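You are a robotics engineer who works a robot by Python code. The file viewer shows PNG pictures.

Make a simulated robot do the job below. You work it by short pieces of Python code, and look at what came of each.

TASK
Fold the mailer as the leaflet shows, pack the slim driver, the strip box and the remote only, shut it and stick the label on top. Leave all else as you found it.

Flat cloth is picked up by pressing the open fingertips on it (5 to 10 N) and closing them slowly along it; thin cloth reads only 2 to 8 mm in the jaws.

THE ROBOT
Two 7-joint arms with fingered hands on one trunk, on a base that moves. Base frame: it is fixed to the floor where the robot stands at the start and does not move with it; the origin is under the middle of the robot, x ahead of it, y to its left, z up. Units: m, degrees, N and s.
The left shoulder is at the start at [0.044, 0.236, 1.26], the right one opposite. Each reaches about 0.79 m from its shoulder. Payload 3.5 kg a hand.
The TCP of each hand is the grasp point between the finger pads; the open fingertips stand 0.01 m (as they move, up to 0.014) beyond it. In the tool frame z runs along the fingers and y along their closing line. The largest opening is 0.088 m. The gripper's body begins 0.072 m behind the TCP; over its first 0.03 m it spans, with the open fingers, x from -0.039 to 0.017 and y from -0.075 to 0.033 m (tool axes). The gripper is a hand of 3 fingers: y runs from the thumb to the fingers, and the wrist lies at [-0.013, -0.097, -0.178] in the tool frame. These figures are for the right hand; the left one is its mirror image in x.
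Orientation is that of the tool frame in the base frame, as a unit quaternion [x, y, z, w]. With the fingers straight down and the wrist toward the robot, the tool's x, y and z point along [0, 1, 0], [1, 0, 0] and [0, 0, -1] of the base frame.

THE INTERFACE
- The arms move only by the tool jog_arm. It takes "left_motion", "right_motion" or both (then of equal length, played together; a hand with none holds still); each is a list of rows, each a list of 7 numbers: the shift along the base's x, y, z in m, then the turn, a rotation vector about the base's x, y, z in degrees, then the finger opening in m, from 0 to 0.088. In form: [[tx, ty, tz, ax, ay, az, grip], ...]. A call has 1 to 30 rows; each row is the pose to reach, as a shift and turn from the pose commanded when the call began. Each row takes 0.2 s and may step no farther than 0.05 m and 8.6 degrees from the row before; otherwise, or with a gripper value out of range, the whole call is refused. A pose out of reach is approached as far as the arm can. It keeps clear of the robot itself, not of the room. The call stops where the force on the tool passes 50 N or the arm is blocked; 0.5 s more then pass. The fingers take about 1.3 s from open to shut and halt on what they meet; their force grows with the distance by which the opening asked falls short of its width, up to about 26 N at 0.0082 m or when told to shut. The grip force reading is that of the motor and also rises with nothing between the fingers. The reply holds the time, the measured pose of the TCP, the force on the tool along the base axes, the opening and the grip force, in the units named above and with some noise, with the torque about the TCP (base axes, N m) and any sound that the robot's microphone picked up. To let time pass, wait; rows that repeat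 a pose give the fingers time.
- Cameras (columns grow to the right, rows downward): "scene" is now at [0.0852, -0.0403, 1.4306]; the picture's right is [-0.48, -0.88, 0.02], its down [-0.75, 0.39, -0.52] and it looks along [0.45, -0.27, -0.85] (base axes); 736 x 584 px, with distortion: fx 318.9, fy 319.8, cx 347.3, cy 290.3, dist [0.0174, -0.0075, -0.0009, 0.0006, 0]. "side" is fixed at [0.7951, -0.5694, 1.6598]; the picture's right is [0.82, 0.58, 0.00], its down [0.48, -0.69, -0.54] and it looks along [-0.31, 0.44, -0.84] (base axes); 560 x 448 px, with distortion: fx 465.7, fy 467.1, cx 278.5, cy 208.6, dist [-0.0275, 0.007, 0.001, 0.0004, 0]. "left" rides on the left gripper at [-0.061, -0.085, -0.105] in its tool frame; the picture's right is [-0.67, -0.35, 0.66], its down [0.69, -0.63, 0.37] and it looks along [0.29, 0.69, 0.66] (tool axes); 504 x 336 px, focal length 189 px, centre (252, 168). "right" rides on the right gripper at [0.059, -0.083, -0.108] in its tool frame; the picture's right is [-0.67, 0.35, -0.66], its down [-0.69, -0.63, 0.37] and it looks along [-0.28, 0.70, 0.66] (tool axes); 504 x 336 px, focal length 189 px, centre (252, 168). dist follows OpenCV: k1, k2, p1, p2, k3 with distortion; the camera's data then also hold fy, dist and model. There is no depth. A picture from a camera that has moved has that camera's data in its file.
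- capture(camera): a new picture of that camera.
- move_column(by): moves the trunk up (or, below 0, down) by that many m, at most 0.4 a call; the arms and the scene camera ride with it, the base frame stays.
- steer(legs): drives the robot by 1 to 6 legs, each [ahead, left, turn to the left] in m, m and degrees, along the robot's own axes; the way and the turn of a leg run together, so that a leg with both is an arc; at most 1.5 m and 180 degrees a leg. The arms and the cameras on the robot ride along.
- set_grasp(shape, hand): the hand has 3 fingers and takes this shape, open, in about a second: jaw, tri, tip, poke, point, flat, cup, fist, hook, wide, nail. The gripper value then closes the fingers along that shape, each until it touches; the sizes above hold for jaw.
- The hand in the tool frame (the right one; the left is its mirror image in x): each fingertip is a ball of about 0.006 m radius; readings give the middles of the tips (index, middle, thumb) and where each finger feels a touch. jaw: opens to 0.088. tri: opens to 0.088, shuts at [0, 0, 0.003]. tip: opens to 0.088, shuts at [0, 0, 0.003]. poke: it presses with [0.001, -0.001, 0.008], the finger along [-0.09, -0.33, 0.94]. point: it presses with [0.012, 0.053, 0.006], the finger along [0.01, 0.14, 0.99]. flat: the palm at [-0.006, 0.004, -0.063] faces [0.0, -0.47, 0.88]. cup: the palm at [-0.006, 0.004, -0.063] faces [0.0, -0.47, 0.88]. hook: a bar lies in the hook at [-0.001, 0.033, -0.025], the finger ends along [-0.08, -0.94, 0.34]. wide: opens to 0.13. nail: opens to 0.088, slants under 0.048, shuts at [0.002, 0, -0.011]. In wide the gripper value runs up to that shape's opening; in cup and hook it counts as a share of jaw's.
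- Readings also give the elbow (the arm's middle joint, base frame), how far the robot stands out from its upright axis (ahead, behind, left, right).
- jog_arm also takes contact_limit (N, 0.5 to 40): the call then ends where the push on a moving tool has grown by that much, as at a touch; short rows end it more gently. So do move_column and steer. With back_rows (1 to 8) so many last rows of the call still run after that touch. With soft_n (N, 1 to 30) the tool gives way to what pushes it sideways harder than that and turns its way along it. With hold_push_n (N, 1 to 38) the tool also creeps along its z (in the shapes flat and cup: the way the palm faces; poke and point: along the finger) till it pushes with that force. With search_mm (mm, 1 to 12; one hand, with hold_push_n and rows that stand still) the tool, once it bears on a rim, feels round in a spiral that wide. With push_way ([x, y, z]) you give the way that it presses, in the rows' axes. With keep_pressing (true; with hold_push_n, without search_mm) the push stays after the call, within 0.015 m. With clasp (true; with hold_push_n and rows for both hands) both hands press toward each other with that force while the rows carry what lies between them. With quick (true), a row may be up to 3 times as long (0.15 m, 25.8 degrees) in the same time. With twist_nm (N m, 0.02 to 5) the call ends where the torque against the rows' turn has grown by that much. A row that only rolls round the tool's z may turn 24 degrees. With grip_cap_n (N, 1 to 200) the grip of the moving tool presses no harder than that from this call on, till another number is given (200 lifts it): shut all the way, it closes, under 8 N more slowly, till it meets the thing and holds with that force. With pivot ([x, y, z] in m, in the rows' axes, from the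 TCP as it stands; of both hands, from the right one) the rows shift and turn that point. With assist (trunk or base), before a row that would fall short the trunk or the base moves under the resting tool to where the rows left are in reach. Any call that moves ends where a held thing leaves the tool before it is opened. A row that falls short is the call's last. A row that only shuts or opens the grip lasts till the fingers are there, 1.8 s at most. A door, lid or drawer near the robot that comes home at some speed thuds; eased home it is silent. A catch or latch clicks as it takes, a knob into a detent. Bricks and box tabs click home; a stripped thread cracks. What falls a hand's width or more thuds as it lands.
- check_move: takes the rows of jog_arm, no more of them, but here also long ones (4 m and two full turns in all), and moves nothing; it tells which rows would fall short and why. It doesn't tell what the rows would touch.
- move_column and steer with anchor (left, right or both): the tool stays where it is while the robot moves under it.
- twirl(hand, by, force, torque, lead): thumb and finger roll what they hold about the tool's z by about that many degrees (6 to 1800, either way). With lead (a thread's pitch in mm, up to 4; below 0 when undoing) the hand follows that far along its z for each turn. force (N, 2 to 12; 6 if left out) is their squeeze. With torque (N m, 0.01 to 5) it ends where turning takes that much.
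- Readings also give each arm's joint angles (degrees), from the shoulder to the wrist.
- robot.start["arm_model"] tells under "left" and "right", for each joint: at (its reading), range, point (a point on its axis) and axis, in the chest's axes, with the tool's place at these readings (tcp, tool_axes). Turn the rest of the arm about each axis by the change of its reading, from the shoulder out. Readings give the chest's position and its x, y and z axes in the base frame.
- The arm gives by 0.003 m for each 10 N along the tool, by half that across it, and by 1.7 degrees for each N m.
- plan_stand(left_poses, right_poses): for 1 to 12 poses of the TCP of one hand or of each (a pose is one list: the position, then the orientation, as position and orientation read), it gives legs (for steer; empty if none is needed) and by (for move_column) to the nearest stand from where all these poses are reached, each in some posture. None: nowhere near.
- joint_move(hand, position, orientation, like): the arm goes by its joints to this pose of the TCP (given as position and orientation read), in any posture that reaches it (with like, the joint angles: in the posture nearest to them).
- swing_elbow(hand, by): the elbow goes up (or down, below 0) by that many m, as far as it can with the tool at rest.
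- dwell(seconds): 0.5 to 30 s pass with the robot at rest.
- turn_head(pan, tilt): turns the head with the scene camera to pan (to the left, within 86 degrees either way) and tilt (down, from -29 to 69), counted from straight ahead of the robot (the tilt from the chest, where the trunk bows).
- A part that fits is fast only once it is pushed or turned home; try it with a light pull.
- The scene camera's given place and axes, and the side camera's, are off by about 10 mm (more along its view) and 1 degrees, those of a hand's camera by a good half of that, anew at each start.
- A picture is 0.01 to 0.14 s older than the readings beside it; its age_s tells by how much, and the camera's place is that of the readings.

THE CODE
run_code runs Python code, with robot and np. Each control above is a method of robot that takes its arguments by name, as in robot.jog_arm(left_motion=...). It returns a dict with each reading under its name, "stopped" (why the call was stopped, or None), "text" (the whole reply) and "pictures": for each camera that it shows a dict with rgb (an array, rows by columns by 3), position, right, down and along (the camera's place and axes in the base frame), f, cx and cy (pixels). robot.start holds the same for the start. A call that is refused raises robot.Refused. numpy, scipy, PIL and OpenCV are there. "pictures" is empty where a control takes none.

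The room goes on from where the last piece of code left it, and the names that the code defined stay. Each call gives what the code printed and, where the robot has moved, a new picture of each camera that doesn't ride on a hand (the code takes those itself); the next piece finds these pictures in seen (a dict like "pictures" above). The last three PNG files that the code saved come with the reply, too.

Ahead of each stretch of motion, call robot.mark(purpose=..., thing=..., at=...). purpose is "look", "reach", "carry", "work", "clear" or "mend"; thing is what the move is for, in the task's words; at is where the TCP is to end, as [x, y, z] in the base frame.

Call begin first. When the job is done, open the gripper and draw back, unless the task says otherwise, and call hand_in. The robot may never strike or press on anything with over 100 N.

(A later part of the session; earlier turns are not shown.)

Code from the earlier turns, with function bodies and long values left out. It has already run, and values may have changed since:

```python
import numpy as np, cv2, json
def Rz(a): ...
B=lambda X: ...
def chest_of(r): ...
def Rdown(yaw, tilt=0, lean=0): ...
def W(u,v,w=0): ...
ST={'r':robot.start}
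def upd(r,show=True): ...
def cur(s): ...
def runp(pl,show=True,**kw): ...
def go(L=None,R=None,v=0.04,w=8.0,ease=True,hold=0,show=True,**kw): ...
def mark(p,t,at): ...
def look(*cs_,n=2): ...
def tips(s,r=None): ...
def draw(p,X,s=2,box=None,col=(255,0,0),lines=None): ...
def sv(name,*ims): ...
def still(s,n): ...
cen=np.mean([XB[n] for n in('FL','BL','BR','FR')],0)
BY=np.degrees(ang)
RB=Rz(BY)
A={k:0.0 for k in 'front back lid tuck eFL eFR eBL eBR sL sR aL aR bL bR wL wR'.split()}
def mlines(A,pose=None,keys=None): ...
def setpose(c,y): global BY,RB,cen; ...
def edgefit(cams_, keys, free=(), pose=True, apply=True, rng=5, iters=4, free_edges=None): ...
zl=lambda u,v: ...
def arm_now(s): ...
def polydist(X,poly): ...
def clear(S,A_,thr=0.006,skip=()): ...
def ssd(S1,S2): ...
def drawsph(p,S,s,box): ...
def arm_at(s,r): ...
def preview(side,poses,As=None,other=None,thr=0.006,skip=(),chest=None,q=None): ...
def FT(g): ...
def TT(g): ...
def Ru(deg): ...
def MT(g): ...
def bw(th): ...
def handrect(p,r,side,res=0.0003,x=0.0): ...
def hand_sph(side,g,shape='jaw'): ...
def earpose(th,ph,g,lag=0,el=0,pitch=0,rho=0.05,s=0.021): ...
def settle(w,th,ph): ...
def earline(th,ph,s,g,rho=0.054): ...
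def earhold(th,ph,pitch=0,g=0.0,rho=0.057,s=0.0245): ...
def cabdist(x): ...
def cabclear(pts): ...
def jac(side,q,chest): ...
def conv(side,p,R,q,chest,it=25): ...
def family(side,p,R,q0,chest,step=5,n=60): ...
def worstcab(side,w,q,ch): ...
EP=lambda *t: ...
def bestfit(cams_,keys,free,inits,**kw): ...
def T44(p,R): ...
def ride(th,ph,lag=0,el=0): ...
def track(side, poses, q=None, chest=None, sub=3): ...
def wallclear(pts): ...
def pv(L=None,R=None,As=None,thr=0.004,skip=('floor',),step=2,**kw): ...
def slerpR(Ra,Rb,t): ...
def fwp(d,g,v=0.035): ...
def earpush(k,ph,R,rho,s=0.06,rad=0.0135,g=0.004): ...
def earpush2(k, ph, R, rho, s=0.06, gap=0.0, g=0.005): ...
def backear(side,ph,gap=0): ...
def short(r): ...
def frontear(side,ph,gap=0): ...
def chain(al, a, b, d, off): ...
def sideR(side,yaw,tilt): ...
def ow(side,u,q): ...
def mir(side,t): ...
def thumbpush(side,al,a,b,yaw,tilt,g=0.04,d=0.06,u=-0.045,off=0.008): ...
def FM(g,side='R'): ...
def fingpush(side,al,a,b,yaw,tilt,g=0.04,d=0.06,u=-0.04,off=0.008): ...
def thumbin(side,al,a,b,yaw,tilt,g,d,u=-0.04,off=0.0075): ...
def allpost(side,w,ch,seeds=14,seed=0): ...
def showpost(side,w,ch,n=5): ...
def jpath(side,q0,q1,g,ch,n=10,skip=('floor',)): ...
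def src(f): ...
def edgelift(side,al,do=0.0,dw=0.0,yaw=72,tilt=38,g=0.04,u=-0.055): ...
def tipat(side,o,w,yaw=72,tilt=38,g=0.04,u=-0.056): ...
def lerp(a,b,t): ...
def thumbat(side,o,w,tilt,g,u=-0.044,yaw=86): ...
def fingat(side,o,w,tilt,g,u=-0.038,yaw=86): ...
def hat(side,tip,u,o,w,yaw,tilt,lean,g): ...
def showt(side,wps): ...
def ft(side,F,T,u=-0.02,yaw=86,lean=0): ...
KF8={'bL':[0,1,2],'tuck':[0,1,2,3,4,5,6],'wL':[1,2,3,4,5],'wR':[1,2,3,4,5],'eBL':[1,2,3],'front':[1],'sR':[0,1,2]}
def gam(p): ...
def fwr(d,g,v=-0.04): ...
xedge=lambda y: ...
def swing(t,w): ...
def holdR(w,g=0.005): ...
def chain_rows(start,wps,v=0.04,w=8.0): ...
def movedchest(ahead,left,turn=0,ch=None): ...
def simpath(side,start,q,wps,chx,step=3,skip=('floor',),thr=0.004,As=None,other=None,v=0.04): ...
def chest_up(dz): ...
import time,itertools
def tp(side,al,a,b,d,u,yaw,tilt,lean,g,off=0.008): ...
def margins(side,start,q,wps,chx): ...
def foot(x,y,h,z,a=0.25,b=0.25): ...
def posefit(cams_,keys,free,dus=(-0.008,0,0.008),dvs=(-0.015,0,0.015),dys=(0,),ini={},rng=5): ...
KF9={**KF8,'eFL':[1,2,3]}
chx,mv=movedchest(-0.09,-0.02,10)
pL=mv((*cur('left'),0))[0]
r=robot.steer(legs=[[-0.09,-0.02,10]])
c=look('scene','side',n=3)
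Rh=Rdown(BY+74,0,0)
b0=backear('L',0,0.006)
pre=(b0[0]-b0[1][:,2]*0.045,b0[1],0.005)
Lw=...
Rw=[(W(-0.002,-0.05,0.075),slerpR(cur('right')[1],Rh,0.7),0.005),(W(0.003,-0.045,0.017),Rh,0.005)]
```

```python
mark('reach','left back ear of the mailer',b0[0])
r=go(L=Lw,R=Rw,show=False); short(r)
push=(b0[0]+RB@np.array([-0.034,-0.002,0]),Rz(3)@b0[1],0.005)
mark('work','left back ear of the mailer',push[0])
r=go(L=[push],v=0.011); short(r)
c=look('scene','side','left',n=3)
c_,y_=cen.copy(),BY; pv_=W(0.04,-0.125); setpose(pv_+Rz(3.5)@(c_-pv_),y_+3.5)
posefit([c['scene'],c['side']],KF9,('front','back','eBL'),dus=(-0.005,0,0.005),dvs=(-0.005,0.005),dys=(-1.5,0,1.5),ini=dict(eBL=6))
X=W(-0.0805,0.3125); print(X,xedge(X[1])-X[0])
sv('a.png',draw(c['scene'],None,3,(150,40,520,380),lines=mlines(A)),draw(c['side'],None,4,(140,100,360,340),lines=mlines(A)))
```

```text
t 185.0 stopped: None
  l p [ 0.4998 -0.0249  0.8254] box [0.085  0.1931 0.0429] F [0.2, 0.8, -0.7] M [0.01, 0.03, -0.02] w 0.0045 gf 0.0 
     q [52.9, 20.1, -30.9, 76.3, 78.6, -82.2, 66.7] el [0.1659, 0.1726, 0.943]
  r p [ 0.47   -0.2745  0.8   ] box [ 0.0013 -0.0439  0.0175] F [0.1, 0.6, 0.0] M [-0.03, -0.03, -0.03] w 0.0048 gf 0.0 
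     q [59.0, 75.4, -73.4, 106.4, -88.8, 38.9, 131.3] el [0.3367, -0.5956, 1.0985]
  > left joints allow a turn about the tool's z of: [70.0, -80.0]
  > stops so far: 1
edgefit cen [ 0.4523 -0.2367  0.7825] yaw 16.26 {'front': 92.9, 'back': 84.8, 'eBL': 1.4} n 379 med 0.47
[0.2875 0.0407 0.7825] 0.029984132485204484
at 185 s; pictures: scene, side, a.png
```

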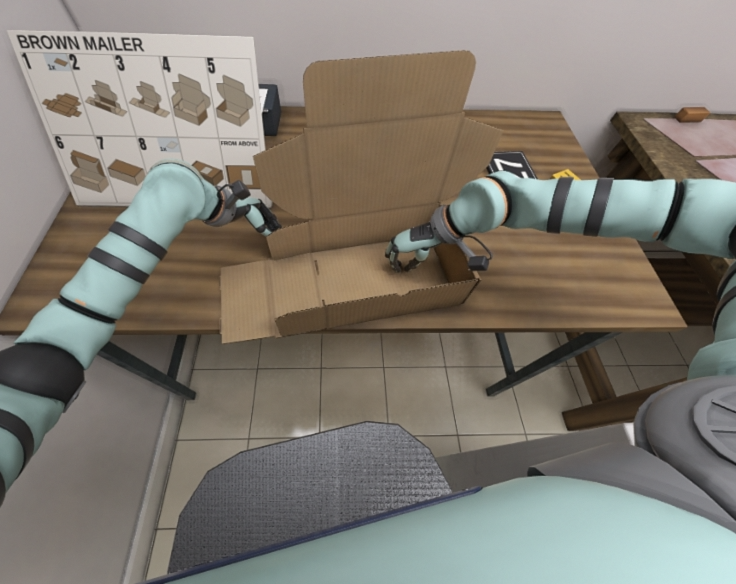

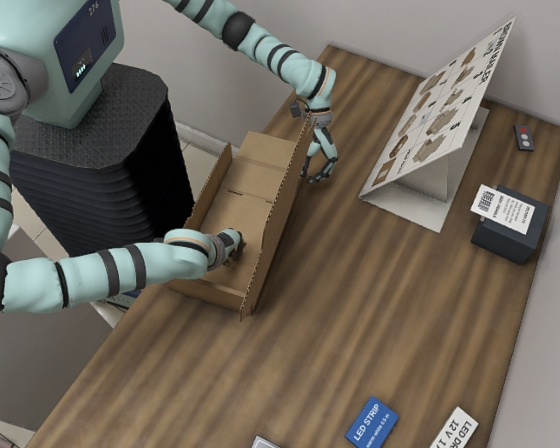

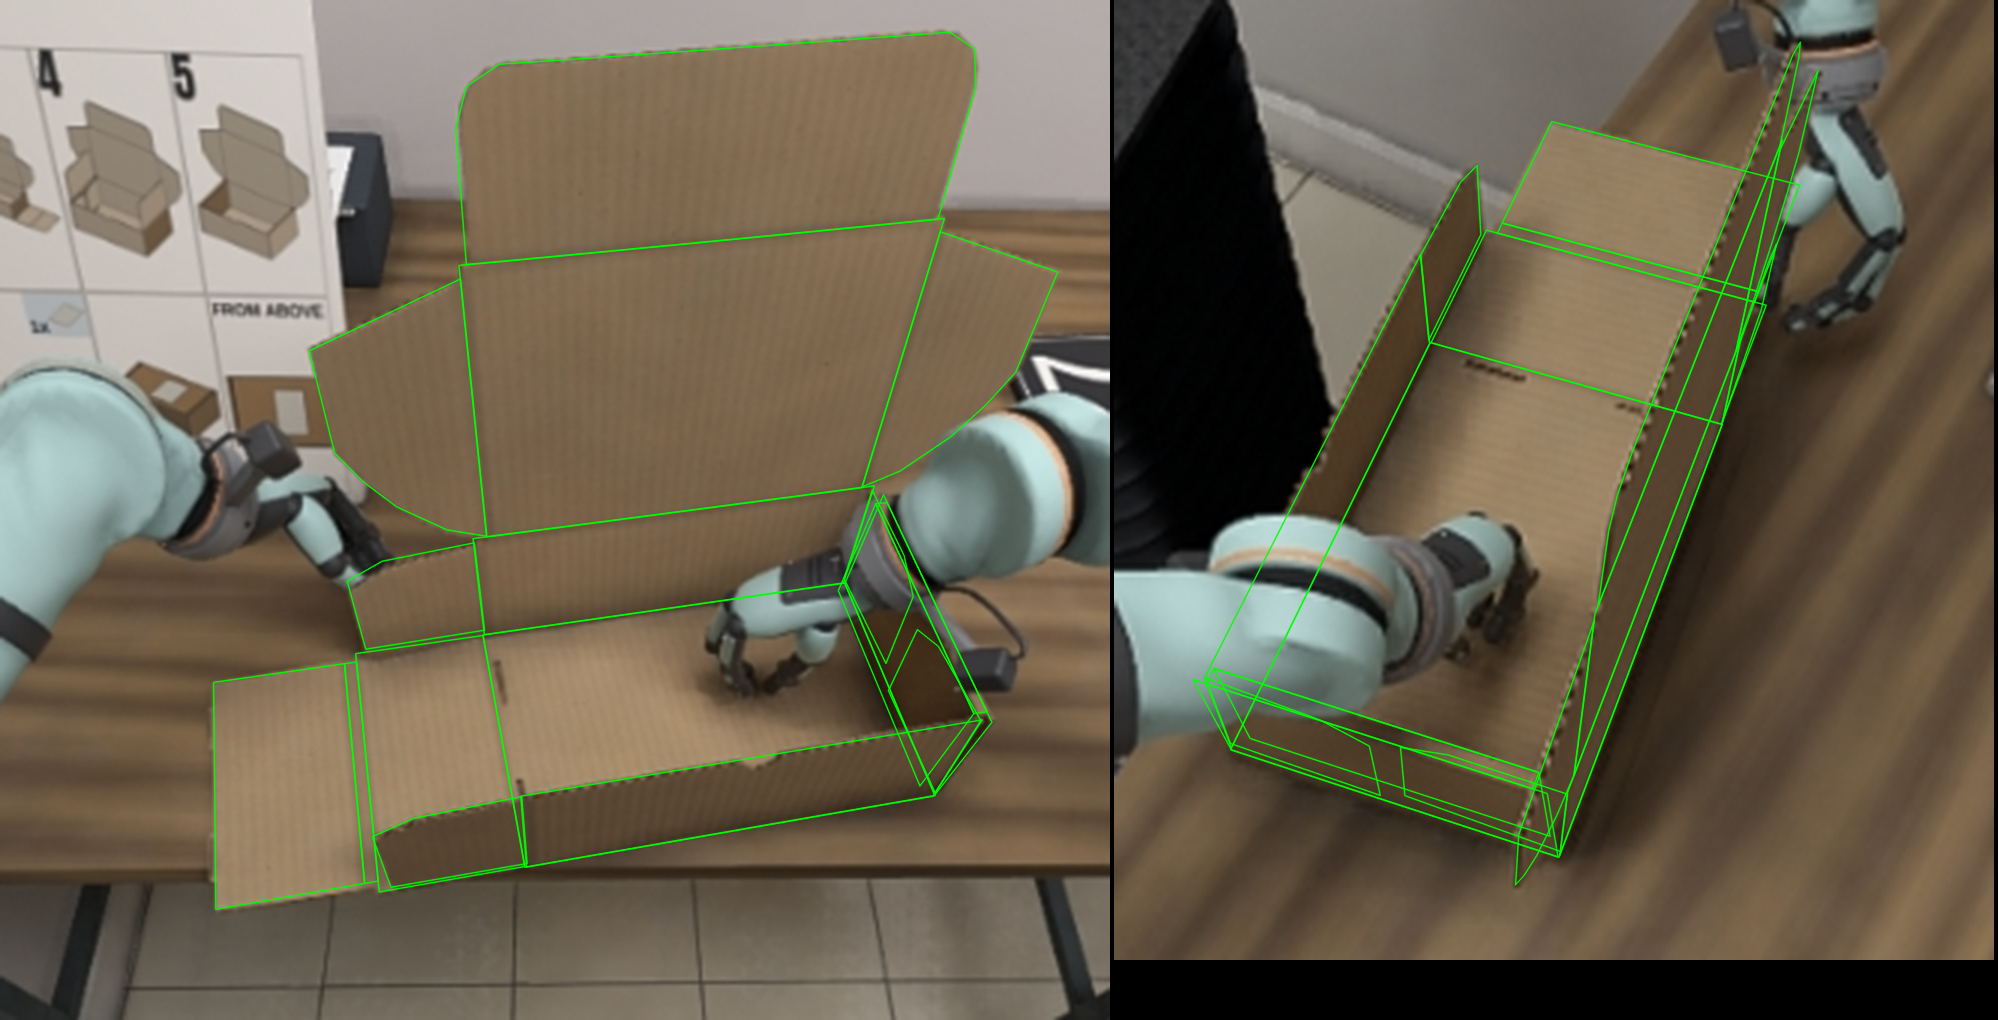

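```python
mark('work','hold the mailer down',cur('right')[0]-np.array([0,0,0.009]))
r=robot.jog_arm(right_motion=still('right',4),hold_push_n=12,push_way=[0,0,-1],keep_pressing=True); upd(r); short(r)
PH=[12,25,40,55,70,85,100,114,128]
_=pv(L=[backear('L',p) for p in PH],v=0.018,step=2,skip=('floor','eBL'),thr=0.008)
```

```text
t 186.0 stopped: None
  l p [ 0.4974 -0.0237  0.8256] box [0.1029 0.1919 0.0431] F [0.2, -0.5, -1.2] M [-0.03, 0.01, 0.02] w 0.0045 gf 0.0 
     q [53.0, 20.0, -30.9, 76.0, 78.6, -82.1, 66.5] el [0.165, 0.1707, 0.9472]
  r p [ 0.4694 -0.2735  0.7919] box [ 0.0061 -0.0401  0.0094] F [-1.1, -0.9, 13.9] M [-0.07, 0.08, -0.01] w 0.0054 gf 0.1 
     q [58.3, 74.4, -73.5, 105.0, -88.7, 38.5, 130.5] el [0.3395, -0.5933, 1.0928]
  > left_mean force: [0.29, 0.0, 0.15]
  > right_mean force: [0.0, -0.11, 4.97]
  > right_still pressing with: 12
  > right_touch: [[0.0083, 0.0087, 0.0104], -, [0.0029, -0.0114, 0.0101]]
  > right joints allow a turn about the tool's z of: [0.0, -260.0]
  > stops so far: 1
1 | l [ 49  22 -33  86  72 -83  73] el[0.14 0.18 0.93]  wall 0.17 {} 
3 | l [ 46  21 -37  94  63 -85  81] el[0.13 0.17 0.92]  wall 0.17 {} 
5 | l [ 44  18 -41  99  53 -87  87] el[0.13 0.16 0.91]  wall 0.19 {} 
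7 | l [ 45  13 -45  98  43 -87  92] el[0.14 0.13 0.9 ]  wall 0.22 {} 
8 | l [ 45  12 -45  97  41 -87  93] el[0.14 0.12 0.9 ]  wall 0.22 {}
at 186 s; pictures: scene, side
```

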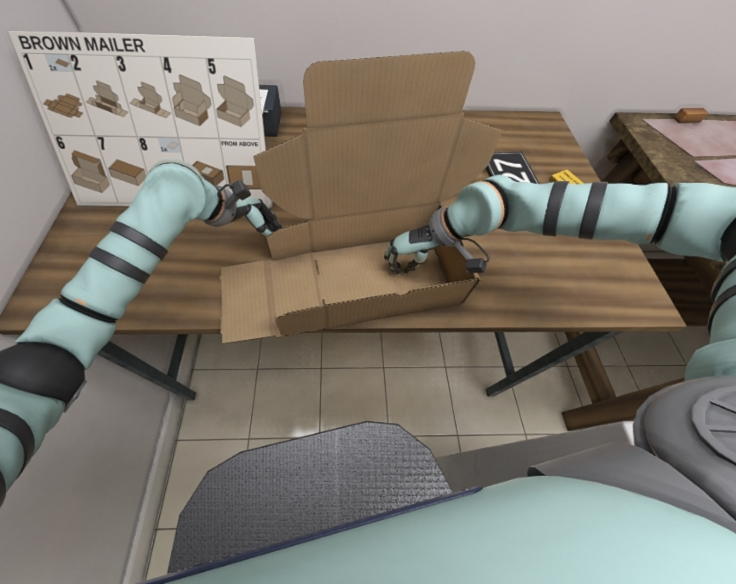

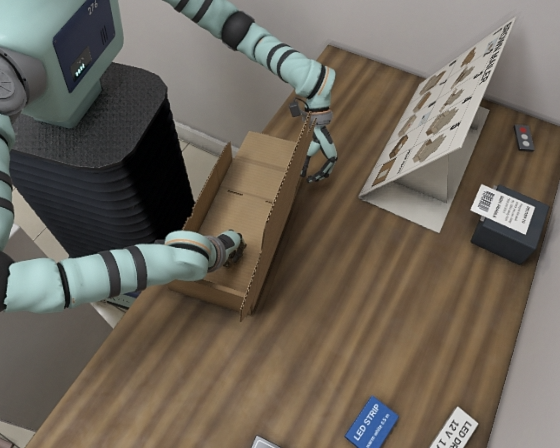

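```python
mark('work','left back ear of the mailer',backear('L',128)[0])
r=go(L=[backear('L',p) for p in PH],v=0.018); short(r)
c=look('scene','side',n=2)
KFa={'bL':[0,1,2],'tuck':[0,1,2,3,4,5,6],'wL':[1,2,3,4,5],'wR':[1,2,3,4,5],'eBL':[1,2,3],'eFL':[1,2,3],'front':[1],'sR':[0,1,2]}
bestfit([c['scene'],c['side']],KFa,('front','back','eBL'),[dict(eBL=e) for e in(115,122,129)],rng=3)
sv('a.png',draw(c['scene'],None,4,(200,150,500,360),lines=mlines(A)))
f0=frontear('L',0,0.008); print(B(f0[0]))
Lw=[backear('L',105),backear('L',80,0.004),(W(-0.03,0.205,0.085),slerpR(backear('L',80)[1],f0[1],0.4),0.005),(W(-0.095,0.215,0.105),slerpR(backear('L',80)[1],f0[1],0.9),0.005),(f0[0]+RB@np.array([-0.008,0.01,0.02]),f0[1],0.005),f0]
_=pv(L=Lw,As=dict(eBL=88),step=1,thr=0.008,v=0.03)
```

```text
t 189.0 stopped: None
  l p [ 0.453  -0.1235  0.8162] box [0.0324 0.1085 0.0337] F [-1.3, 0.5, 0.6] M [0.04, -0.02, 0.01] w 0.0043 gf 0.0 
     q [45.9, 12.3, -45.7, 97.1, 41.7, -86.9, 93.6] el [0.1389, 0.1262, 0.906]
  r p [ 0.4698 -0.2732  0.7922] box [ 0.0066 -0.0399  0.0097] F [1.3, -1.1, 11.4] M [-0.05, 0.04, -0.01] w 0.0034 gf 0.0 
     q [58.3, 74.3, -73.4, 105.0, -88.6, 38.5, 130.5] el [0.3395, -0.5933, 1.0928]
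  > left_touch: [[-0.0099, 0.0192, -0.0061], -, -]
  > right_still pressing with: 12
  > right_touch: [[0.0079, 0.0097, 0.0098], -, [0.0028, -0.0132, 0.0099]]
  > left joints allow a turn about the tool's z of: [50.0, -50.0]
  > stops so far: 1
edgefit cen [ 0.4523 -0.2378  0.7825] yaw 16.49 {'front': 93.4, 'back': 84.6, 'eBL': 125.4} n 341 med 0.45
[-0.1272  0.1865  0.0604]
0 | l [ 45  15 -45  99  45 -87  92] el[0.13 0.14 0.9 ]  wall 0.21 {'eBL:idxT': 8, 'eBL:idx': -7, 'eBL:midT': -5, 'eBL:mid': -4, 'eBL:thT': 3, 'eBL:th': -8, 'eBL:thB': -1} 
1 | l [ 45  19 -42  99  53 -86  88] el[0.13 0.16 0.91]  wall 0.18 {} 
2 | l [ 44  21 -41 105  57 -93  91] el[0.12 0.17 0.91]  wall 0.17 {} 
3 | l [  44   23  -41  111   61 -102   95] el[0.12 0.18 0.91]  wall 0.16 {} 
4 | l [  45   25  -41  117   66 -110  100] el[0.12 0.19 0.92]  wall 0.15 {} 
5 | l [  46   27  -43  123   72 -121  107] el[0.12 0.2  0.93]  wall 0.15 {} 
6 | l [  49   27  -47  127   80 -133  118] el[0.14 0.2  0.94]  wall 0.15 {} 
7 | l [  54   28  -53  131   90 -143  131] el[0.15 0.2  0.96]  wall 0.15 {} 
8 | l [  55   26  -59  132   90 -146  138] el[0.16 0.19 0.95]  wall 0.16 {} 
9 | l [  54   23  -62  131   87 -147  139] el[0.16 0.18 0.94]  wall 0.17 {} 
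10 | l [  52   22  -62  128   82 -144  134] el[0.15 0.17 0.93]  wall 0.18 {'eFL:mid': 4}
at 189 s; pictures: scene, side, a.png
```

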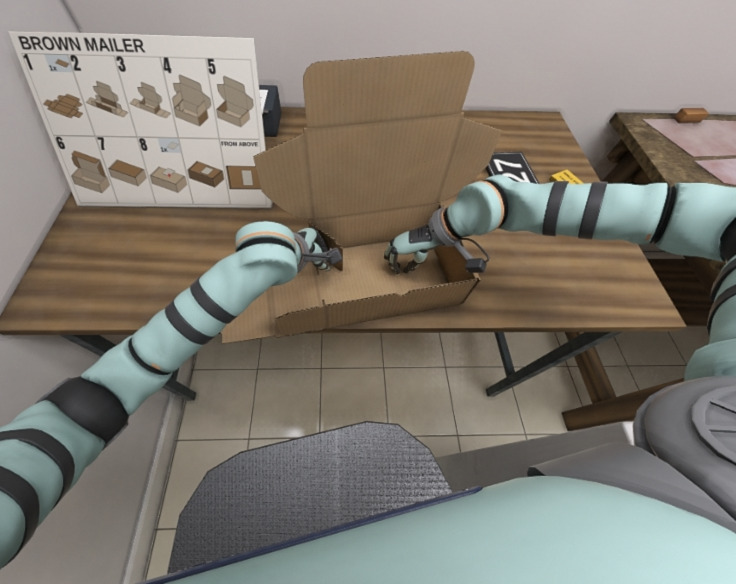

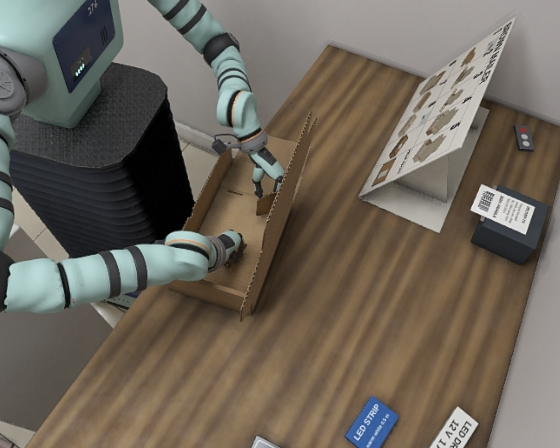

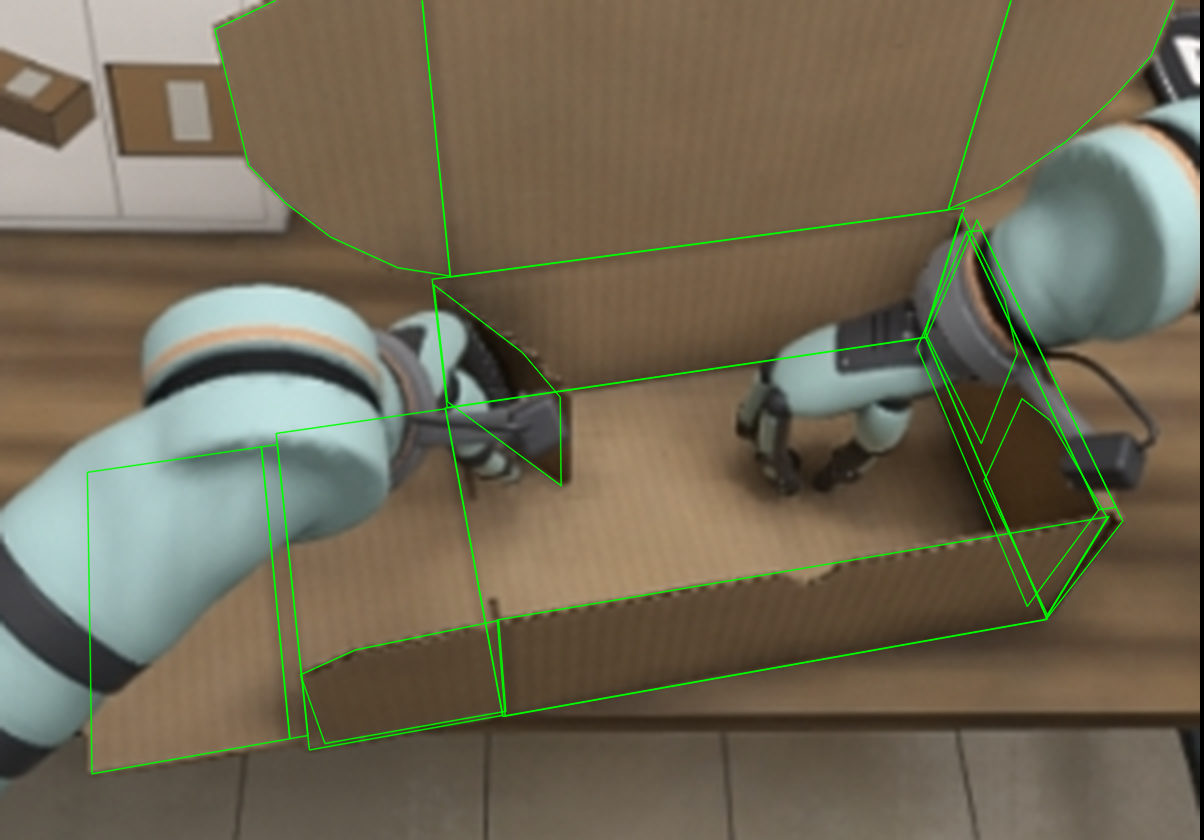

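```python
A['front']=92
f0=frontear('L',0,0.008)
Lw=[backear('L',105),backear('L',80,0.004),(W(-0.03,0.205,0.085),slerpR(backear('L',80)[1],f0[1],0.4),0.005),(W(-0.095,0.215,0.107),slerpR(backear('L',80)[1],f0[1],0.9),0.005),(f0[0]+RB@np.array([-0.008,0.01,0.02]),f0[1],0.005),f0]
mark('reach','left front ear of the mailer',f0[0])
r=go(L=Lw,v=0.028); short(r)
c=look('scene','side',n=2)
bestfit([c['scene'],c['side']],KFa,('front','back','eBL'),[dict(eBL=e) for e in(82,88,94)],rng=3)
PF=[0,12,25,40,55,70,85,100,114,127]
_=pv(L=[frontear('L',p) for p in PF],v=0.018,step=2,skip=('floor','eFL'),thr=0.008)
sv('a.png',draw(c['side'],None,4,(140,100,360,340),lines=mlines(A)))
```

```text
t 191.9 stopped: None
  l p [ 0.2718 -0.0986  0.8405] box [-0.1336  0.1847  0.058 ] F [0.7, 0.2, -0.2] M [0.02, -0.02, -0.01] w 0.0045 gf 0.0 
     q [59.2, 25.4, -69.1, 129.7, 82.5, -137.3, 138.3] el [0.1729, 0.1834, 0.964]
  r p [ 0.4696 -0.2736  0.7919] box [ 0.0064 -0.0393  0.0094] F [-1.0, -0.2, 12.1] M [0.01, 0.08, -0.01] w 0.0049 gf 0.2 
     q [58.5, 74.3, -73.6, 105.0, -88.8, 38.6, 130.6] el [0.336, -0.5943, 1.0997]
  > right_still pressing with: 12
  > right_touch: [[0.0077, 0.0091, 0.0102], -, [0.0025, -0.0122, 0.01]]
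  > left joints allow a turn about the tool's z of: [200.0, -10.0]
  > stops so far: 1
edgefit cen [ 0.4528 -0.2371  0.7825] yaw 16.35 {'front': 92.6, 'back': 84.7, 'eBL': 86.2} n 351 med 0.46
1 | l [  57   28  -64  127   79 -130  129] el[0.16 0.2  0.96]  wall 0.15 {} 
3 | l [  55   29  -59  122   76 -121  119] el[0.15 0.21 0.96]  wall 0.14 {} 
5 | l [  56   27  -55  114   74 -115  115] el[0.16 0.19 0.96]  wall 0.15 {} 
7 | l [  58   22  -54  106   75 -112  114] el[0.18 0.17 0.96]  wall 0.18 {} 
9 | l [  59   17  -54  100   75 -110  117] el[0.19 0.15 0.96]  wall 0.21 {'eBL:idx': 6, 'eBL:mid': 1} 
10 | l [  59   16  -53   99   75 -110  118] el[0.19 0.14 0.96]  wall 0.21 {'eBL:mid': 0}
at 192 s; pictures: scene, side, a.png
```

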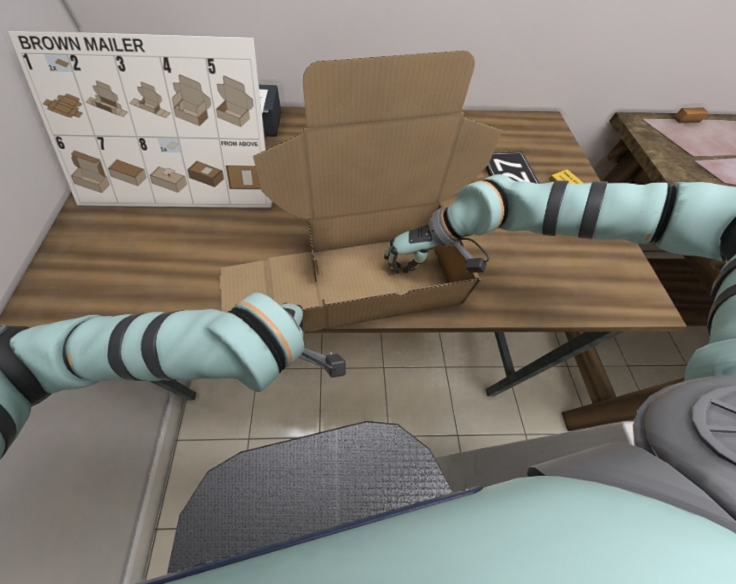

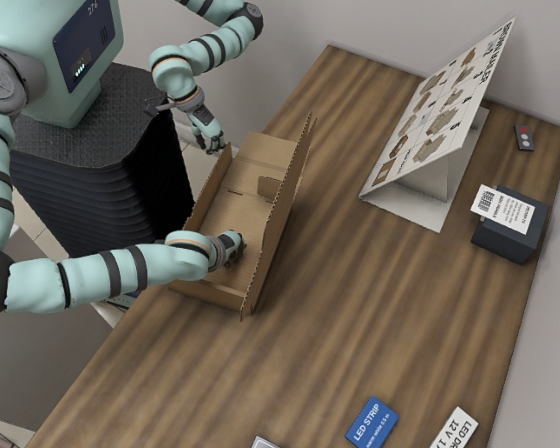

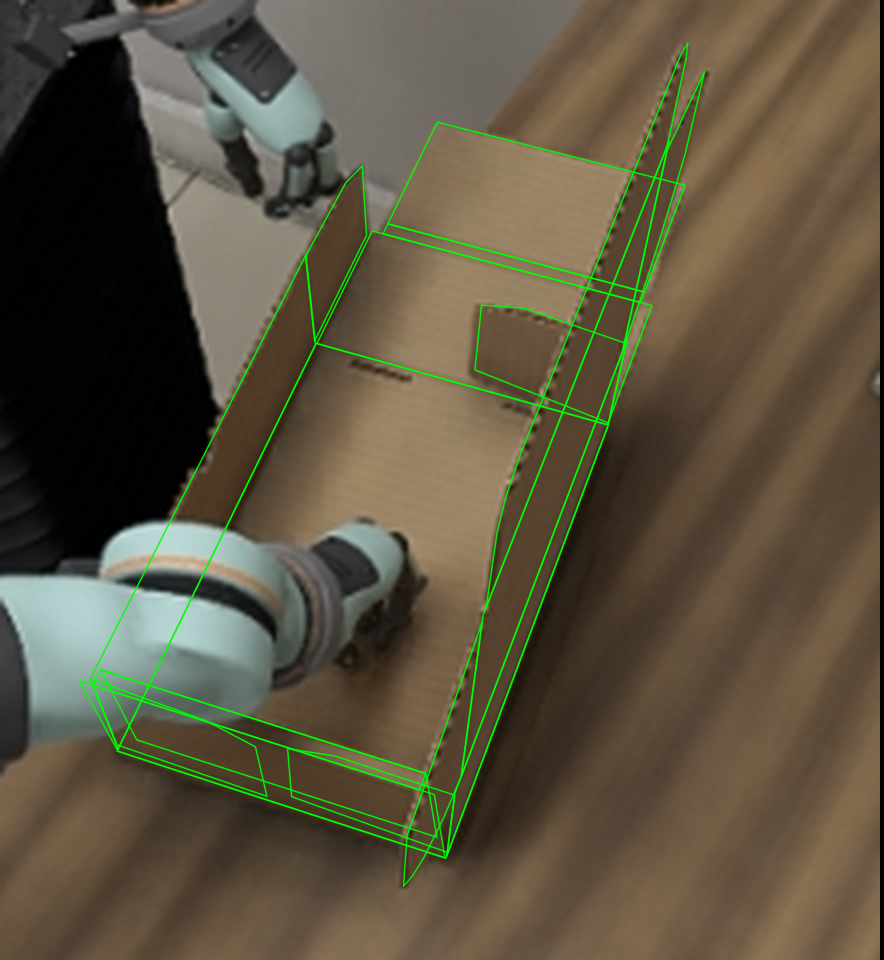

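```python
def fe(ph,gap=0):
    R=frontear('L',ph)[1]; return earpush2('eFL',ph,R,0.058,np.interp(ph,[70,115],[0.056,0.049]),gap)
mark('work','left front ear of the mailer',fe(127)[0])
r=go(L=[fe(p) for p in PF],v=0.018); short(r)
c=look('scene','side',n=2)
bestfit([c['scene'],c['side']],KFa,('front','back','eBL','eFL'),[dict(eFL=e) for e in(115,122,129)],rng=3)
def el(al,do=0.0,u=-0.072,lean=20,yaw=72,tilt=38):
    q=chain(al,0.55*al,0.55*al,0.0855,0.001)+np.array([-0.003+do,-0.0135]); return hat('L','T',u,q[0],q[1],yaw,tilt,lean,0.04)
u0=el(0,0.03)
Lw=[fe(105),fe(80,0.004),(W(-0.055,0.22,0.06),slerpR(fe(80)[1],u0[1],0.3),0.015),(W(-0.075,0.30,0.05),slerpR(fe(80)[1],u0[1],0.75),0.035),hat('L','T',-0.078,0.35,0.012,72,38,20,0.04),u0]
_=pv(L=Lw,As=dict(eFL=88),step=2,thr=0.008)
sv('a.png',draw(c['side'],None,4,(140,100,360,340),lines=mlines(A)))
```

```text
t 194.6 stopped: None
  l p [ 0.3846 -0.1394  0.8388] box [-0.0379  0.1129  0.0563] F [0.0, 1.3, 0.0] M [0.03, 0.03, -0.04] w 0.0057 gf 0.1 
     q [58.3, 17.1, -53.7, 102.3, 76.0, -111.0, 120.1] el [0.1841, 0.148, 0.9539]
  r p [ 0.4698 -0.2739  0.7923] box [ 0.006  -0.0401  0.0098] F [0.2, -2.4, 12.4] M [-0.1, 0.05, 0.02] w 0.0033 gf 0.1 
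     q [58.4, 74.4, -73.5, 105.0, -88.8, 38.7, 130.6] el [0.336, -0.5943, 1.0997]
  > left_touch: [-, -, [-0.0005, -0.0112, 0.0095]]
  > right_still pressing with: 12
  > right_touch: [-, -, [0.0023, -0.0121, 0.0098]]
  > left joints allow a turn about the tool's z of: [170.0, -40.0]
  > stops so far: 1
edgefit cen [ 0.4523 -0.2376  0.7825] yaw 16.51 {'front': 93.4, 'back': 84.6, 'eBL': 86.4, 'eFL': 122.6} n 345 med 0.48
1 | l [  56   25  -54  110   73 -111  112] el[0.17 0.19 0.96]  wall 0.16 {} 
3 | l [ 46  35 -49 121  65 -92  90] el[0.11 0.24 0.94]  wall 0.11 {} 
5 | l [ 36  45 -44 125  64 -69  63] el[0.04 0.27 0.94]  wall 0.06 {} 
7 | l [ 30  55 -42 122  77 -45  27] el[-0.    0.3   0.97]  wall 0.03 {} 
9 | l [ 23  58 -37 115 114 -41 -22] el[-0.03  0.31  0.97]  wall 0.02 {} 
11 | l [ 20  50 -29 102 140 -62 -49] el[-0.04  0.29  0.94]  wall 0.04 {} 
13 | l [ 22  44 -29  91 145 -72 -57] el[-0.02  0.27  0.92]  wall 0.06 {'bL:midT': 8}
at 195 s; pictures: scene, side, a.png
```

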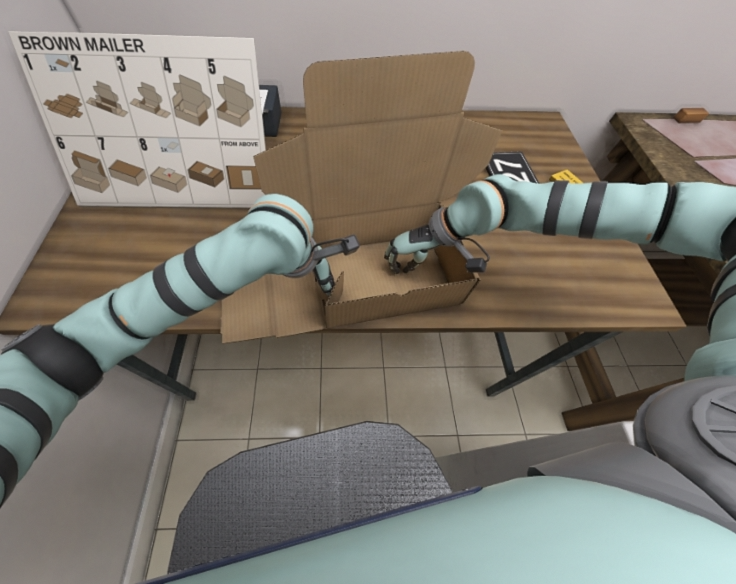

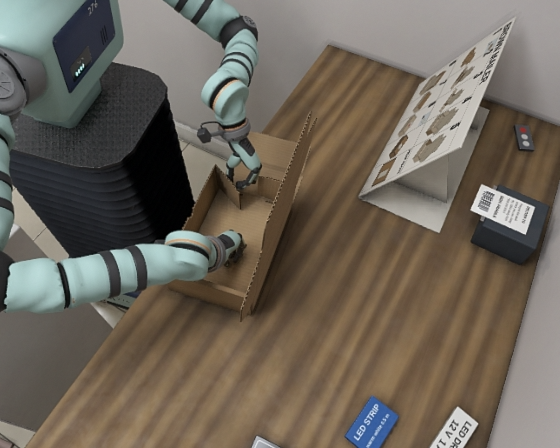

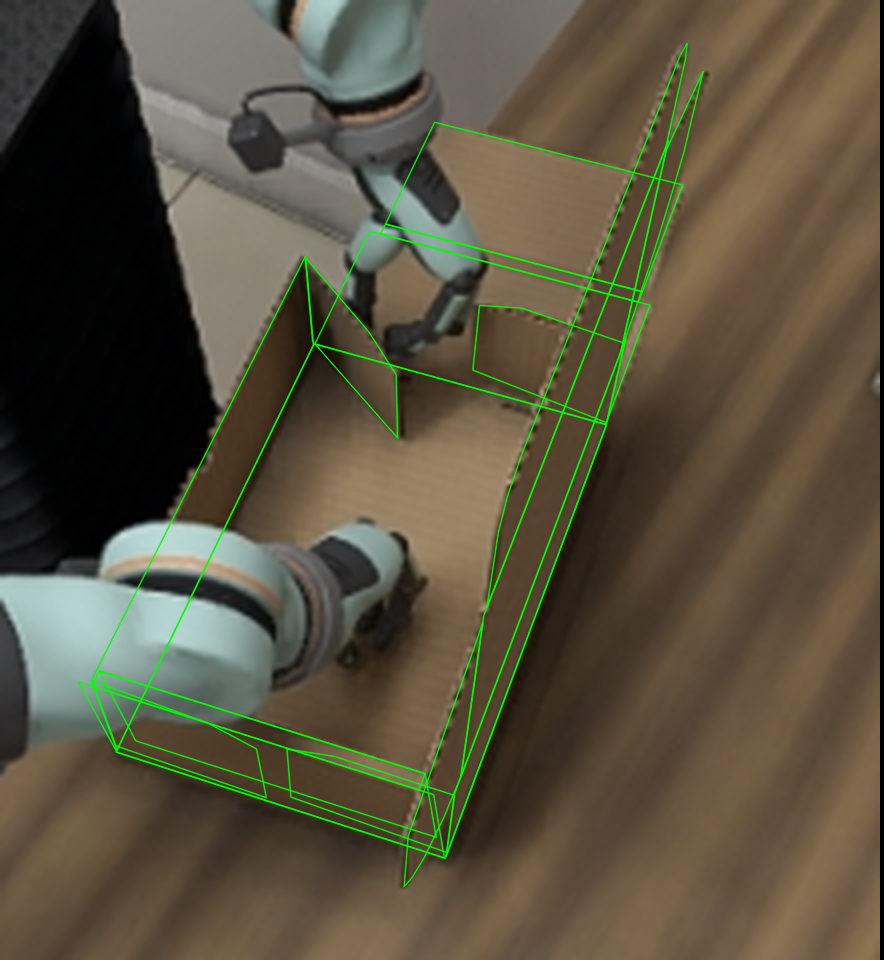

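```python
ch=chest_of(ST['r']); st=(*cur('left'),0.005); qL=ST['r']['left_joint angles']
def raise_wps(le=20,ya=72):
    return [el(0,0,lean=le,yaw=ya),el(6,lean=le,yaw=ya),el(12,lean=le,yaw=ya),el(18,lean=le,yaw=ya),tp('L',27,10,9,0.074,-0.068,ya+2,36,le,0.04),tp('L',40,9,8,0.069,-0.062,ya+4,33,le,0.04),tp('L',55,8,7,0.062,-0.054,ya+7,28,le*0.8,0.04),tp('L',72,8,7,0.055,-0.044,82,22,le*0.55,0.04),tp('L',88,9,9,0.05,-0.034,86,17,le*0.3,0.04),
      tp('L',88.5,19,21,0.05,-0.03,88,15,2,0.04),tp('L',88.5,28,34,0.05,-0.027,90,14,0,0.04),tp('L',88.5,38,46,0.05,-0.025,90,14,0,0.036)]
res_=[]
for le in(20,30):
  for um,om,wm,t1,t2 in itertools.product((-0.055,-0.02,0.0),(0.21,),(0.04,0.06),(0.3,0.55),(0.75,1.0)):
    u0=el(0,0.03,lean=le)
    Lw=[fe(133),fe(105),fe(80,0.004),(W(um,om,wm),slerpR(fe(80)[1],u0[1],t1),0.015),(W((um-0.075)/2,0.285,0.04),slerpR(fe(80)[1],u0[1],t2),0.035),hat('L','T',-0.078,0.345,0.012,72,38,le,0.04),u0]
    w1,q1,m=margins('left',st,qL,Lw,ch); w2,q2,m2=margins('left',w1,q1,raise_wps(le),ch)
    res_.append((min(m['wall'],m2['wall']),le,um,wm,t1,t2,m,m2))
for x in sorted(res_,key=lambda x:-x[0])[:10]: print(str(x).replace('np.float64',''))
```

```text
((0.078), 30, 0.0, 0.06, 0.55, 1.0, {'jm': 15, 'miss': 0.0, 'wall': (0.078), 'dq': 18, 'tb': (0.011)}, {'jm': 20, 'miss': 0.0, 'wall': (0.079), 'dq': 10, 'tb': (0.02)})
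((0.075), 30, 0.0, 0.04, 0.55, 1.0, {'jm': 15, 'miss': 0.0, 'wall': (0.075), 'dq': 19, 'tb': (0.011)}, {'jm': 19, 'miss': 0.0, 'wall': (0.075), 'dq': 10, 'tb': (0.02)})
((0.074), 30, 0.0, 0.06, 0.3, 1.0, {'jm': 16, 'miss': 0.0, 'wall': (0.074), 'dq': 17, 'tb': (0.011)}, {'jm': 20, 'miss': 0.0, 'wall': (0.081), 'dq': 10, 'tb': (0.02)})
((0.073), 30, -0.02, 0.06, 0.55, 1.0, {'jm': 15, 'miss': 0.0, 'wall': (0.073), 'dq': 19, 'tb': (0.011)}, {'jm': 19, 'miss': 0.0, 'wall': (0.075), 'dq': 10, 'tb': (0.02)})
((0.071), 30, -0.02, 0.04, 0.55, 1.0, {'jm': 14, 'miss': 0.0, 'wall': (0.071), 'dq': 20, 'tb': (0.011)}, {'jm': 18, 'miss': 0.0, 'wall': (0.071), 'dq': 10, 'tb': (0.02)})
((0.071), 30, 0.0, 0.04, 0.3, 1.0, {'jm': 15, 'miss': 0.0, 'wall': (0.071), 'dq': 18, 'tb': (0.011)}, {'jm': 19, 'miss': 0.0, 'wall': (0.076), 'dq': 10, 'tb': (0.02)})
((0.065), 30, -0.02, 0.06, 0.3, 1.0, {'jm': 15, 'miss': 0.0, 'wall': (0.065), 'dq': 18, 'tb': (0.011)}, {'jm': 19, 'miss': 0.0, 'wall': (0.077), 'dq': 10, 'tb': (0.02)})
((0.065), 30, 0.0, 0.06, 0.55, 0.75, {'jm': 15, 'miss': 0.0, 'wall': (0.065), 'dq': 20, 'tb': (0.011)}, {'jm': 19, 'miss': 0.0, 'wall': (0.077), 'dq': 10, 'tb': (0.02)})
((0.063), 30, 0.0, 0.06, 0.3, 0.75, {'jm': 16, 'miss': 0.0, 'wall': (0.063), 'dq': 18, 'tb': (0.011)}, {'jm': 20, 'miss': 0.0, 'wall': (0.08), 'dq': 10, 'tb': (0.02)})
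((0.062), 30, -0.02, 0.04, 0.3, 1.0, {'jm': 14, 'miss': 0.0, 'wall': (0.062), 'dq': 19, 'tb': (0.011)}, {'jm': 18, 'miss': 0.0, 'wall': (0.072), 'dq': 10, 'tb': (0.02)})
at 195 s; pictures: none, as the robot has not moved
```

```python
def el(al,do=0.0,u=-0.072,lean=27,yaw=74,tilt=32):
    q=chain(al,0.55*al,0.55*al,0.0855,0.001)+np.array([-0.005+do,-0.0135]); return hat('L','T',u,q[0],q[1],yaw,tilt,lean,0.04)
def raise_wps(le=27,ya=74):
    return [el(0),el(6),el(12),el(18),tp('L',27,10,9,0.074,-0.068,ya+2,33,le,0.04),tp('L',40,9,8,0.069,-0.062,ya+4,31,le,0.04),tp('L',55,8,7,0.062,-0.054,ya+7,27,le*0.8,0.04),tp('L',72,8,7,0.055,-0.044,84,22,le*0.55,0.04),tp('L',88,9,9,0.05,-0.034,87,17,le*0.3,0.04),
      tp('L',88.5,19,21,0.05,-0.03,89,15,2,0.04),tp('L',88.5,28,34,0.05,-0.027,90,14,0,0.04),tp('L',88.5,38,46,0.05,-0.025,90,14,0,0.036)]
u0=el(0,0.028)
Lw=[fe(133),fe(105),fe(80,0.004),(W(-0.005,0.21,0.06),slerpR(fe(80)[1],u0[1],0.45),0.015),(W(-0.04,0.285,0.045),slerpR(fe(80)[1],u0[1],0.97),0.035),hat('L','T',-0.078,0.345,0.012,74,32,27,0.04),u0]
w1,q1,m=margins('left',st,qL,Lw,ch); print(m,margins('left',w1,q1,raise_wps(),ch)[2])
_=pv(L=Lw,As=dict(eFL=88),step=2,thr=0.02)
_=simpath('left',w1,q1,raise_wps(),ch,step=2,skip=('floor','sL','aL','bL'),thr=0.02,As=dict(eFL=88),other=arm_now('right'),v=0.025)
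```

```text
{'jm': 23, 'miss': 0.0, 'wall': np.float64(0.069), 'dq': 16, 'tb': np.float64(0.03)} {'jm': 27, 'miss': 0.0, 'wall': np.float64(0.074), 'dq': 9, 'tb': np.float64(0.04)}
1 | l [  57   23  -54  108   75 -112  115] el[0.17 0.18 0.96]  wall 0.17 {'eFL:idxT': 9, 'eFL:idx': 9, 'eFL:thT': 9, 'eFL:th': 9, 'eBL:idx': 9} 
3 | l [ 51  30 -50 112  69 -95  91] el[0.14 0.21 0.95]  wall 0.14 {} 
5 | l [ 45  35 -44 111  71 -77  64] el[0.11 0.24 0.94]  wall 0.11 {} 
7 | l [ 41  40 -40 108  83 -63  35] el[0.08 0.26 0.94]  wall 0.08 {} 
9 | l [ 35  42 -35 104 104 -59   3] el[0.05 0.26 0.93]  wall 0.07 {} 
11 | l [ 32  40 -30  96 125 -70 -22] el[0.03 0.26 0.92]  wall 0.08 {} 
13 | l [ 27  41 -26  91 140 -82 -35] el[0.01 0.26 0.92]  wall 0.07 {'bL:thT': 9} 
15 | l [ 25  39 -26  86 141 -85 -41] el[0.01 0.25 0.91]  wall 0.08 {'bL:idxT': 8, 'bL:idx': 9, 'bL:midT': 2, 'bL:mid': 9, 'table:idxT': 9, 'table:idx': 9, 'table:midT': 4, 'table:mid': 9} 
1 [ 27  38 -28  91 137 -81 -37] el [0.02 0.25 0.91]  wall 0.09 {} 
3 [ 29  41 -28  99 136 -77 -29] el [0.02 0.26 0.92]  wall 0.08 {} 
5 [ 35  40 -29 101 136 -77 -23] el [0.05 0.26 0.93]  wall 0.08 {} 
7 [ 44  38 -34 103 130 -74 -15] el [0.09 0.25 0.95]  wall 0.09 {} 
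9 [ 53  35 -39 103 119 -72  -7] el [0.14 0.24 0.97]  wall 0.11 {} 
11 [ 61  29 -45 100 108 -71  -2] el [0.18 0.21 0.99]  wall 0.15 {} 
13 [ 65  22 -50  96  96 -70  -1] el [0.2  0.17 0.99]  wall 0.18 {} 
14 [ 64  19 -51  93  93 -68  -4] el [0.2  0.16 0.98]  wall 0.20 {}
at 195 s; pictures: none, as the robot has not moved
```

```python
def el(al,do=0.0,u=-0.072,lean=27,yaw=74,tilt=32,g=0.056):
    q=chain(al,0.55*al,0.55*al,0.0855,0.001)+np.array([-0.005+do,-0.0135]); return hat('L','T',u,q[0],q[1],yaw,tilt,lean,g)
u0=el(0,0.026)
mark('work','left front ear of the mailer',fe(133)[0])
Lw=[fe(133),fe(105),fe(80,0.004),(W(-0.005,0.21,0.06),slerpR(fe(80)[1],u0[1],0.45),0.02),(W(-0.04,0.285,0.045),slerpR(fe(80)[1],u0[1],0.97),0.045),hat('L','T',-0.078,0.345,0.012,74,32,27,0.056),u0]
r=runp({'left':[fe(130),fe(134),fe(133),fe(122),fe(105),fe(90),fe(80,0.004)]},show=False); short(r)
mark('reach','left side wall of the mailer',u0[0])
r=go(L=Lw[3:],v=0.035); short(r)
c=look('scene','side','left','right',n=3)
bestfit([c['scene'],c['side']],KFa,('front','back','eBL','eFL'),[dict(eFL=e) for e in(82,90,100)],rng=3)
print(B(tips('left')))
sv('a.png',draw(c['left'],tips('left'),2,None,lines=mlines(A,keys=('bL','sL','eFL','eBL'))),draw(c['scene'],tips('left'),4,(170,200,380,370),lines=mlines(A)))
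sv('b.png',draw(gam(c['right']),None,2))
```

```text
t 199.8 stopped: None
  l p [0.3025 0.0402 0.7889] box [-0.0646  0.3089  0.0064] F [0.5, -0.2, -0.2] M [0.04, 0.0, 0.0] w 0.0535 gf 0.0 
     q [25.6, 38.7, -26.3, 87.4, 140.3, -84.8, -40.1] el [0.0074, 0.2486, 0.9044]
  r p [ 0.4697 -0.2734  0.7922] box [ 0.0065 -0.0393  0.0097] F [0.6, -2.1, 11.8] M [-0.16, 0.04, 0.02] w 0.004 gf 0.0 
     q [58.5, 74.3, -73.6, 105.0, -88.9, 38.7, 130.7] el [0.336, -0.5943, 1.0997]
  > right_still pressing with: 12
  > right_touch: [-, -, [0.003, -0.0119, 0.0092]]
  > left joints allow a turn about the tool's z of: [50.0, -150.0]
  > stops so far: 1
edgefit cen [ 0.4524 -0.2376  0.7825] yaw 16.38 {'front': 91.7, 'back': 84.6, 'eBL': 85.9, 'eFL': 85.0} n 367 med 0.45
[[-0.0629  0.2781  0.0242]
 [-0.05    0.2793  0.0192]
 [-0.075   0.3358 -0.0138]]
at 200 s; pictures: scene, side, a.png, b.png
```

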